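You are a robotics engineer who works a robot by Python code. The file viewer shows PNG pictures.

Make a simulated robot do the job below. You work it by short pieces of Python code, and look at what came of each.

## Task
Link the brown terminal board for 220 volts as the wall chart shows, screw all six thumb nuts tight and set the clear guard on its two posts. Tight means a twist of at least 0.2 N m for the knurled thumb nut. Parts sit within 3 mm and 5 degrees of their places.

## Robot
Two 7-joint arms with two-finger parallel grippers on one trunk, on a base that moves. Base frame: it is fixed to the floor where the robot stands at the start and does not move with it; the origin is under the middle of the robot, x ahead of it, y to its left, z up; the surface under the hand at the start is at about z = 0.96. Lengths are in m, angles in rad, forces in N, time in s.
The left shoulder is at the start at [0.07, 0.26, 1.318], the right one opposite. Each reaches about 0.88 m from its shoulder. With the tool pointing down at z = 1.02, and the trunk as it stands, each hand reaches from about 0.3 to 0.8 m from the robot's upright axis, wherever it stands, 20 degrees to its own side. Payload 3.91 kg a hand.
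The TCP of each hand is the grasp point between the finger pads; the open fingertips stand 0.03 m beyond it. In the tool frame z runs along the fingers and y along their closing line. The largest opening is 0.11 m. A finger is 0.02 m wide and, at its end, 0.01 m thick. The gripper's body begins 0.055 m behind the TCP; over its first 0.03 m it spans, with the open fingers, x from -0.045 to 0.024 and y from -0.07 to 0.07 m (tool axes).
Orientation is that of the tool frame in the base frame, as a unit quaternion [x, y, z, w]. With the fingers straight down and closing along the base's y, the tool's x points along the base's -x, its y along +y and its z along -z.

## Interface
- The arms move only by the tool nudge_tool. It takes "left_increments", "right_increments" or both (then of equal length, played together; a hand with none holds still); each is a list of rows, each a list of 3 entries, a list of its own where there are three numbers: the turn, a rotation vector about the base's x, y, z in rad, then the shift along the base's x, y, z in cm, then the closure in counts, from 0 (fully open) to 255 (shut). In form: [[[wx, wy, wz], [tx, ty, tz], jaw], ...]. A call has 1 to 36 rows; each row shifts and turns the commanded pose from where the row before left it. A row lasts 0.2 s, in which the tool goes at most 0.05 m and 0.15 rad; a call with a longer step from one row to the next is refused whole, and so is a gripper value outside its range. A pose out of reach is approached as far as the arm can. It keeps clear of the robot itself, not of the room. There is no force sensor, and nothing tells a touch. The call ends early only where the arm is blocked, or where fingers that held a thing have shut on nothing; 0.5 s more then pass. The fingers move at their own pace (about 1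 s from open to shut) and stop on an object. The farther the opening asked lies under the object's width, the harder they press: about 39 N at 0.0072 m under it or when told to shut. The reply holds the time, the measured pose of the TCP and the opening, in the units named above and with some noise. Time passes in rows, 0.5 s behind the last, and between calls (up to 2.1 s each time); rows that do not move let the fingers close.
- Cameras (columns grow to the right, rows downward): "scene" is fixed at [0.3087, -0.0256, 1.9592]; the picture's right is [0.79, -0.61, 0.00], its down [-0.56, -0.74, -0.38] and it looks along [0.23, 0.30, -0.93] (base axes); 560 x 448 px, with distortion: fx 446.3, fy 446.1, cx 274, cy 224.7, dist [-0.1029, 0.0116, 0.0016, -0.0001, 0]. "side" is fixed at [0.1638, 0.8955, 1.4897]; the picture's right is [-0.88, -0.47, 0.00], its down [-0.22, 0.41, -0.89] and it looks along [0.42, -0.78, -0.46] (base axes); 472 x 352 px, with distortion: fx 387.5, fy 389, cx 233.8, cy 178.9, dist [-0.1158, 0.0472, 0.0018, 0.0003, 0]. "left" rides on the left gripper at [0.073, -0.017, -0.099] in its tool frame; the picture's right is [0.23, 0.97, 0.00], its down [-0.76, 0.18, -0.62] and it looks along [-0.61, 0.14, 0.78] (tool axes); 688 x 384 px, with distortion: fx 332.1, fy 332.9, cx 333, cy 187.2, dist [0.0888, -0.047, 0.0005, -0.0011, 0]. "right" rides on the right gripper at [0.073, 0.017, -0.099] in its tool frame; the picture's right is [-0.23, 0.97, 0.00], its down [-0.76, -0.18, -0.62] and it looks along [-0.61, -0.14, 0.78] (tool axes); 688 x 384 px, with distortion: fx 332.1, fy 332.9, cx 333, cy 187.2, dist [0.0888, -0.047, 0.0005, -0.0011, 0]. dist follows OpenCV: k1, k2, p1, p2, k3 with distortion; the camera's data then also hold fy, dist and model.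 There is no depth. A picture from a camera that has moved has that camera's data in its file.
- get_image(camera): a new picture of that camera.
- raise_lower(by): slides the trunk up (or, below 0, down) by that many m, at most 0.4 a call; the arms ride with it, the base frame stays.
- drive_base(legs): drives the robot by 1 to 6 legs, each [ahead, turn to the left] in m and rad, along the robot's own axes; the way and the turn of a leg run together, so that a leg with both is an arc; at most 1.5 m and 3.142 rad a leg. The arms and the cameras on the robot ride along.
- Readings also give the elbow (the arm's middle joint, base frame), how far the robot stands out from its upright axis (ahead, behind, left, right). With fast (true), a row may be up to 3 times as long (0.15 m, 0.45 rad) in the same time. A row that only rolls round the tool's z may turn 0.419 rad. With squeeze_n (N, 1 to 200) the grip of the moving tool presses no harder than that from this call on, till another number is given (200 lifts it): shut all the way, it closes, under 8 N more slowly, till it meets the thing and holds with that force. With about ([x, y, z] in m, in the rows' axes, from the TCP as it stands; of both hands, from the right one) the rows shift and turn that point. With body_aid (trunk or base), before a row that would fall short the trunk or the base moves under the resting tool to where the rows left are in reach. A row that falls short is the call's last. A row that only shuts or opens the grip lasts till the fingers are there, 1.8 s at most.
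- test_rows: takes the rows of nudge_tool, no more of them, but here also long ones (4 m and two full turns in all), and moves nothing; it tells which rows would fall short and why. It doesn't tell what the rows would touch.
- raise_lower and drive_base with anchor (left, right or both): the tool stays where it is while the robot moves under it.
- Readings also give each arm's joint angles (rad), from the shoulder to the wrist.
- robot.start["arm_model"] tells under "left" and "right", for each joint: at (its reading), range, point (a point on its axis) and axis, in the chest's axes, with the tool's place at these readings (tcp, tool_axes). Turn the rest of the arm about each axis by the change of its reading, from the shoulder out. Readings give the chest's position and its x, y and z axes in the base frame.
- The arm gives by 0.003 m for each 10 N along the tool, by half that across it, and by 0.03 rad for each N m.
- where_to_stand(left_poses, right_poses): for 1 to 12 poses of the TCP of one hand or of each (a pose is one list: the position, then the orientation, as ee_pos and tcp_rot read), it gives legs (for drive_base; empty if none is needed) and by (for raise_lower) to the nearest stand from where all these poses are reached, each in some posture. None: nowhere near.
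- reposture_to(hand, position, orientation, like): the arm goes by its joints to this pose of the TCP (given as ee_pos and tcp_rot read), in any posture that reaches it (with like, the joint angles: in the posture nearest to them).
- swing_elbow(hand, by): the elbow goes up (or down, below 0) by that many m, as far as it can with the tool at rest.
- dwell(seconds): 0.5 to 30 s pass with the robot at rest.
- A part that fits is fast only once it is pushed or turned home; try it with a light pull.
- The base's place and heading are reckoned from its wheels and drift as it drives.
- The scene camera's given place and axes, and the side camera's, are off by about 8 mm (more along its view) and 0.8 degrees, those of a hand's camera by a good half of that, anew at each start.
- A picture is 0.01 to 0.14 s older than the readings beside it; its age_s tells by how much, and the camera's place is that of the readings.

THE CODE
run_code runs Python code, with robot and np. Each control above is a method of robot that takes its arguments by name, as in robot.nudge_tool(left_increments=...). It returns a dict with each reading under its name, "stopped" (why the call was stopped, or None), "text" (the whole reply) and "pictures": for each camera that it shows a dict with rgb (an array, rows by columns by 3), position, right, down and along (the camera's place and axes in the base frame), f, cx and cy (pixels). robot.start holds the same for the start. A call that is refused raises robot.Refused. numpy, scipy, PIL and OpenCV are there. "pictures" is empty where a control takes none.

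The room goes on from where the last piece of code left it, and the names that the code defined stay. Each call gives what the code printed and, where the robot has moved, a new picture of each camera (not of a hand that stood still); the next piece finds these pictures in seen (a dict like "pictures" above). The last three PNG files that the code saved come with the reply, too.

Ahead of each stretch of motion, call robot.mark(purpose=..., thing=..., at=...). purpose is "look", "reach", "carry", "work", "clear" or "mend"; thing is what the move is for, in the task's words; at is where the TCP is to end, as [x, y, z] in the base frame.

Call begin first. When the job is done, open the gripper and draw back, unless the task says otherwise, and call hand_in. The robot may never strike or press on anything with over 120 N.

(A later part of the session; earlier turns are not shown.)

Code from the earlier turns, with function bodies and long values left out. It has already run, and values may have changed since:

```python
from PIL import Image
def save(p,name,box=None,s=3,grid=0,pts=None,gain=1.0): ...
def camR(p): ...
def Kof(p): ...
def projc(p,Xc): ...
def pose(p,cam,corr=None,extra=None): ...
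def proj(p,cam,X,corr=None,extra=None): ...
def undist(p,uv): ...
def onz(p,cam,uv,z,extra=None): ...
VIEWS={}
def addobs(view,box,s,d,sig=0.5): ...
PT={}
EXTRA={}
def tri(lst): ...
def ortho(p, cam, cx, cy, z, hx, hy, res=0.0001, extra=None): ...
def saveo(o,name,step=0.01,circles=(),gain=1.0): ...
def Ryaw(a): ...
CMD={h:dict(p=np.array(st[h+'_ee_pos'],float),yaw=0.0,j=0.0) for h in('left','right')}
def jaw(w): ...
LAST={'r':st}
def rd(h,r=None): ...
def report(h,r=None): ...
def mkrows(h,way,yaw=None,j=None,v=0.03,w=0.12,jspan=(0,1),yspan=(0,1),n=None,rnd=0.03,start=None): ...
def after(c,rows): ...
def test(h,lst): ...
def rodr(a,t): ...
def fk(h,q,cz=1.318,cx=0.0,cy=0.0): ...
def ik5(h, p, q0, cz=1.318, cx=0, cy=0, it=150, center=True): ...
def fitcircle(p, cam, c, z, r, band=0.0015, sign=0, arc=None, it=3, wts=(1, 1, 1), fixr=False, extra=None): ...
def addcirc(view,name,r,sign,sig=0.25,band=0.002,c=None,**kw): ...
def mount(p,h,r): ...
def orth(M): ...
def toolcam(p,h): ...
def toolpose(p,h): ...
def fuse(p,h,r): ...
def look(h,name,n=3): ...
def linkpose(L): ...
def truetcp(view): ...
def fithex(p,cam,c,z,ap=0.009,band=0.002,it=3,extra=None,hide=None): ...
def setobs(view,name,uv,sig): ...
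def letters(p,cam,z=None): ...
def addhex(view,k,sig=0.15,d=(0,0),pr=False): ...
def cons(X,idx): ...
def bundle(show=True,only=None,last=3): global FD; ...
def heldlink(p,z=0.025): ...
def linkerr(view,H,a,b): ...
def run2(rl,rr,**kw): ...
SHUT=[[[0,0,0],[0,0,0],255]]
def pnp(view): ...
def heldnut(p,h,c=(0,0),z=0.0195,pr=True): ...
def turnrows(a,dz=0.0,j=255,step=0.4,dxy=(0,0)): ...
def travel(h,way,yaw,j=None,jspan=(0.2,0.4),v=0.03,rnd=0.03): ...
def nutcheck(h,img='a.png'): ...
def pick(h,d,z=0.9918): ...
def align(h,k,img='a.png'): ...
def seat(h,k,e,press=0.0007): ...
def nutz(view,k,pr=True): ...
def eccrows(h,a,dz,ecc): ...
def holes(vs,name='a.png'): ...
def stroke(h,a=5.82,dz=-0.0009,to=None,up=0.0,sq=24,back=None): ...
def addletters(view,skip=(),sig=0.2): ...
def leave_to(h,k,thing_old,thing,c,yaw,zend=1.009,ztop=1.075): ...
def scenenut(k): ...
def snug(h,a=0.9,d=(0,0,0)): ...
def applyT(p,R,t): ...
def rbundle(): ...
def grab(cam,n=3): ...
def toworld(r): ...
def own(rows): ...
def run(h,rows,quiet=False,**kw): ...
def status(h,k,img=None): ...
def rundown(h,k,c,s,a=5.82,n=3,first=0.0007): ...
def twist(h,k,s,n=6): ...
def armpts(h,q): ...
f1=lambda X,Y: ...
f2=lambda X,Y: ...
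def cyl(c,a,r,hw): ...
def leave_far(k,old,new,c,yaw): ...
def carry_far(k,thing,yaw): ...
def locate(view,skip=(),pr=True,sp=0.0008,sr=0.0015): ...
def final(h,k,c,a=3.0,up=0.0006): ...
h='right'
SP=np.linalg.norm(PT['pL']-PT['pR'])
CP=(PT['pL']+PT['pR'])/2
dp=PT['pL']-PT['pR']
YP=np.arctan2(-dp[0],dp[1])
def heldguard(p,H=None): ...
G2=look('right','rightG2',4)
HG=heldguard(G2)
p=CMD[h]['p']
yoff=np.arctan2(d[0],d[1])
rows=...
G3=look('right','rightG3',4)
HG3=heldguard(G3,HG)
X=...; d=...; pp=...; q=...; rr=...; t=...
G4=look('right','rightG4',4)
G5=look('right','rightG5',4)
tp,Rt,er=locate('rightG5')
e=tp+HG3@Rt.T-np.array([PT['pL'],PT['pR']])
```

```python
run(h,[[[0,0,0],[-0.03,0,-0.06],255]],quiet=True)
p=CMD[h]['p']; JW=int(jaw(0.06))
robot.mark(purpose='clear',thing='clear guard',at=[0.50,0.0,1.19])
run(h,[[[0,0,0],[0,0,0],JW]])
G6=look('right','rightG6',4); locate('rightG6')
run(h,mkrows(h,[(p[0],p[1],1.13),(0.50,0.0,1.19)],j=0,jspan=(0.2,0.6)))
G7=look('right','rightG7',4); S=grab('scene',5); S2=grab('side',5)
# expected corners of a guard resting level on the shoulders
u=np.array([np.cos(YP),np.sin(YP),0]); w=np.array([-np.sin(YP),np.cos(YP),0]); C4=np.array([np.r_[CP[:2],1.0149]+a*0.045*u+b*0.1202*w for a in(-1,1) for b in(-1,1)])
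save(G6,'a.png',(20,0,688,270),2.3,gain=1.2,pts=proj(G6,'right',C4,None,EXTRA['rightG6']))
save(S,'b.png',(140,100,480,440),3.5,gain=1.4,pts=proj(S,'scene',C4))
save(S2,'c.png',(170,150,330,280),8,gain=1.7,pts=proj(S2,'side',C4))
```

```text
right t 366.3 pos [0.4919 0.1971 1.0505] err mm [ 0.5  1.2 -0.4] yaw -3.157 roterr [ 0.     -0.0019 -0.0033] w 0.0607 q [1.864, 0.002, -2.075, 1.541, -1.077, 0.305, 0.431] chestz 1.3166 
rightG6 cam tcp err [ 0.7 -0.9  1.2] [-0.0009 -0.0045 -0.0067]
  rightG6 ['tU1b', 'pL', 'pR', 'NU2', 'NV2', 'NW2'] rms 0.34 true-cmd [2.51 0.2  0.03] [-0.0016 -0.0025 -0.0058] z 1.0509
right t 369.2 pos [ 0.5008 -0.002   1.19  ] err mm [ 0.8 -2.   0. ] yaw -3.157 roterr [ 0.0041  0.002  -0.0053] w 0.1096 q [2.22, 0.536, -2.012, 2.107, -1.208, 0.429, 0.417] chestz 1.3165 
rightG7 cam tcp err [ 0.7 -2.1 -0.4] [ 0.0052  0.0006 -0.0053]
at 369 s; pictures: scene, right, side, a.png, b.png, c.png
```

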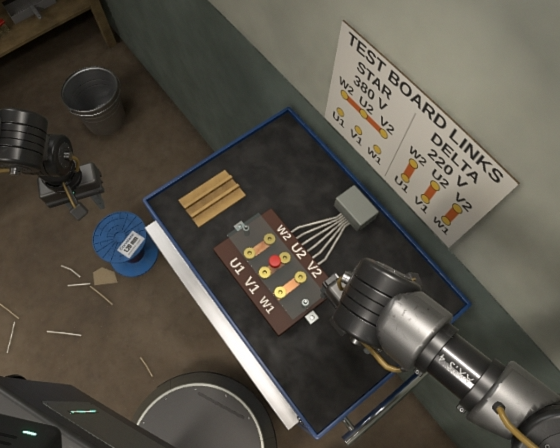

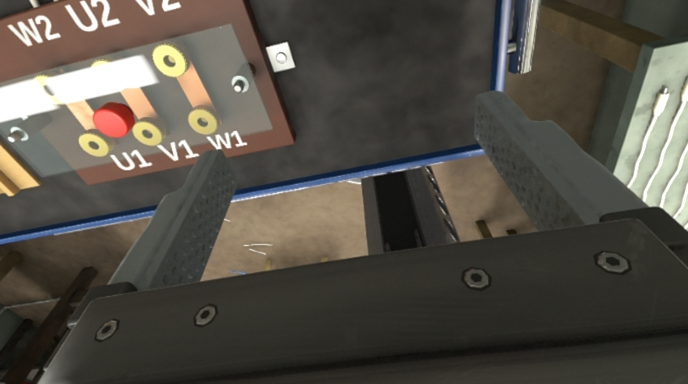

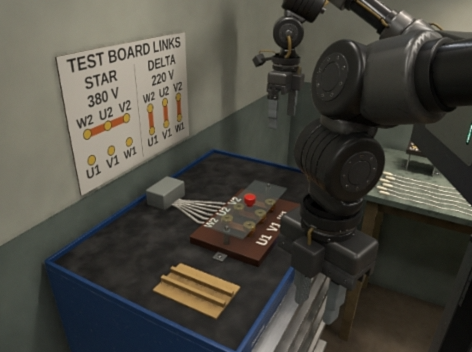

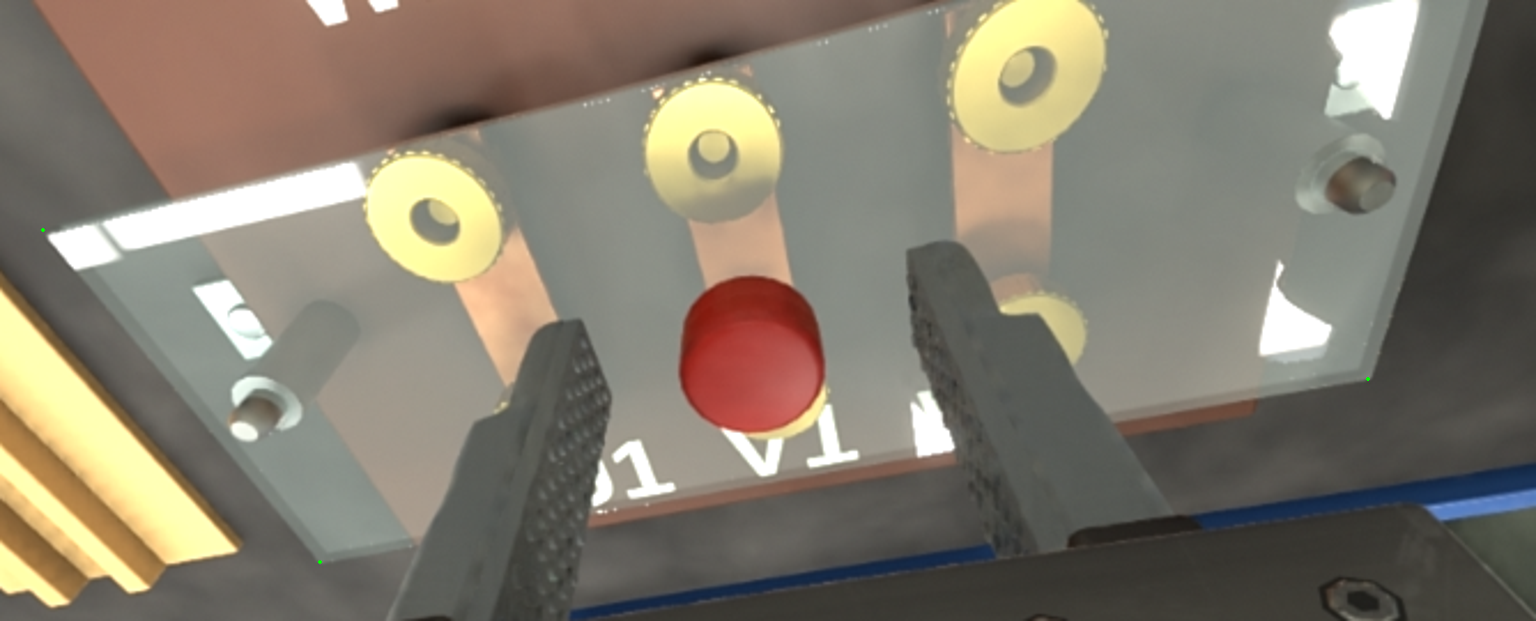

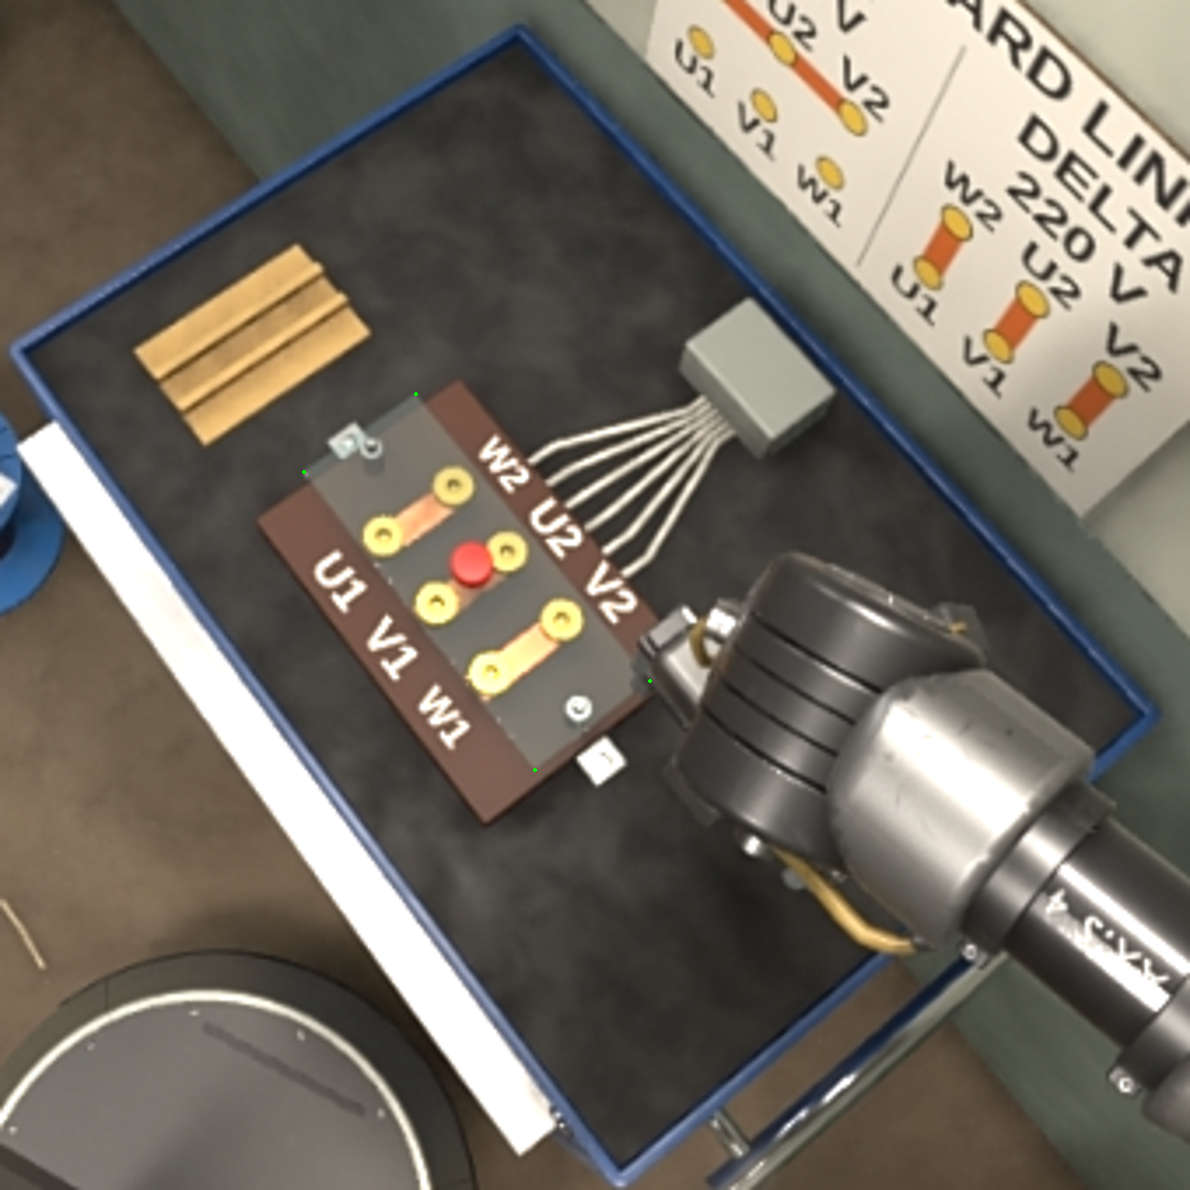

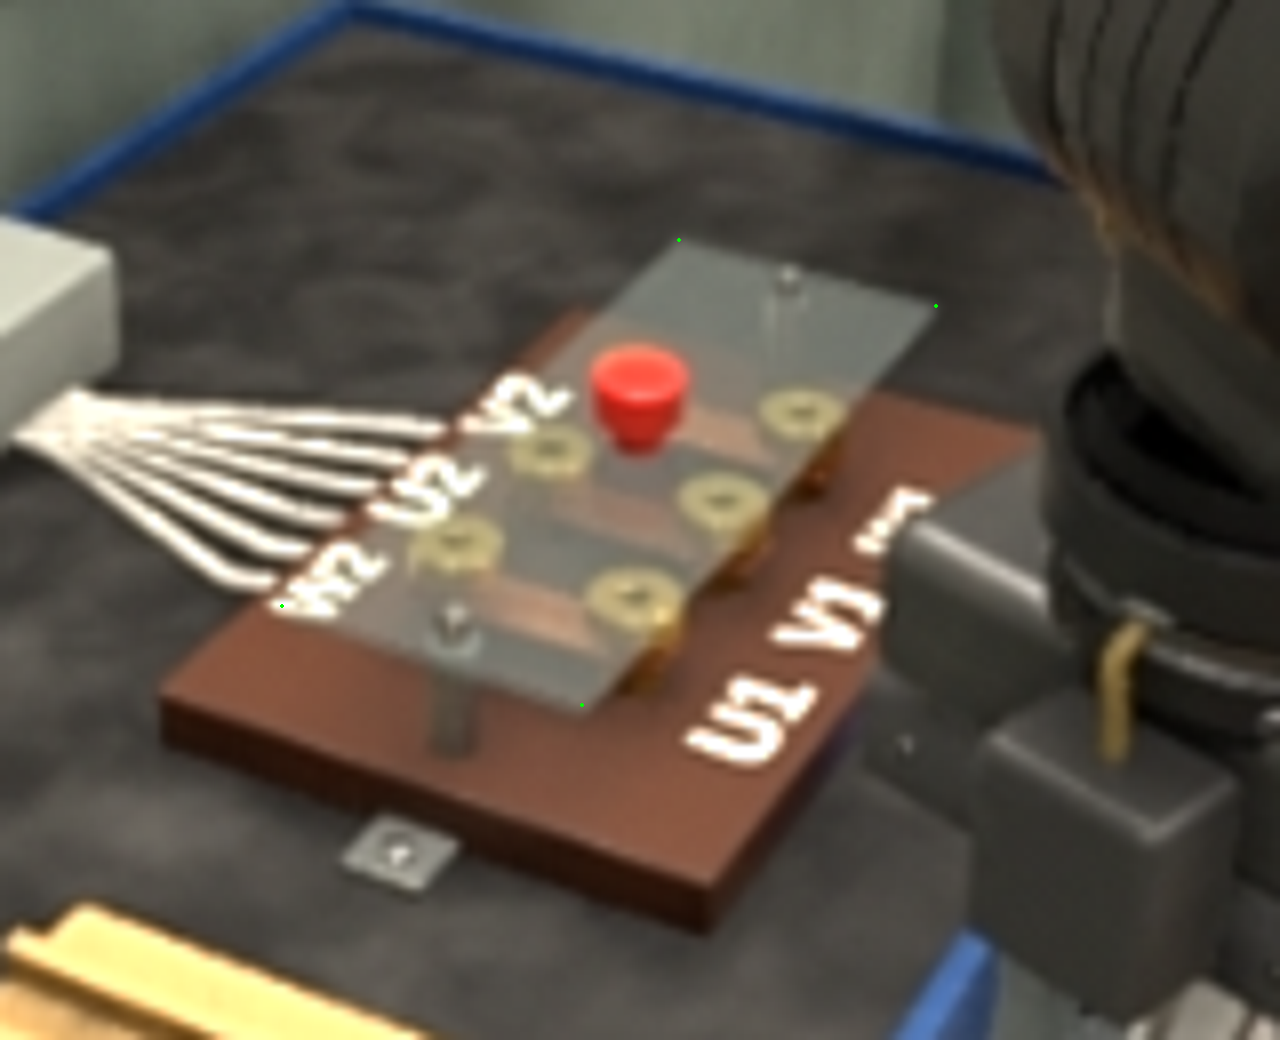

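Request:
hand_in()

```text
Handed in.
```

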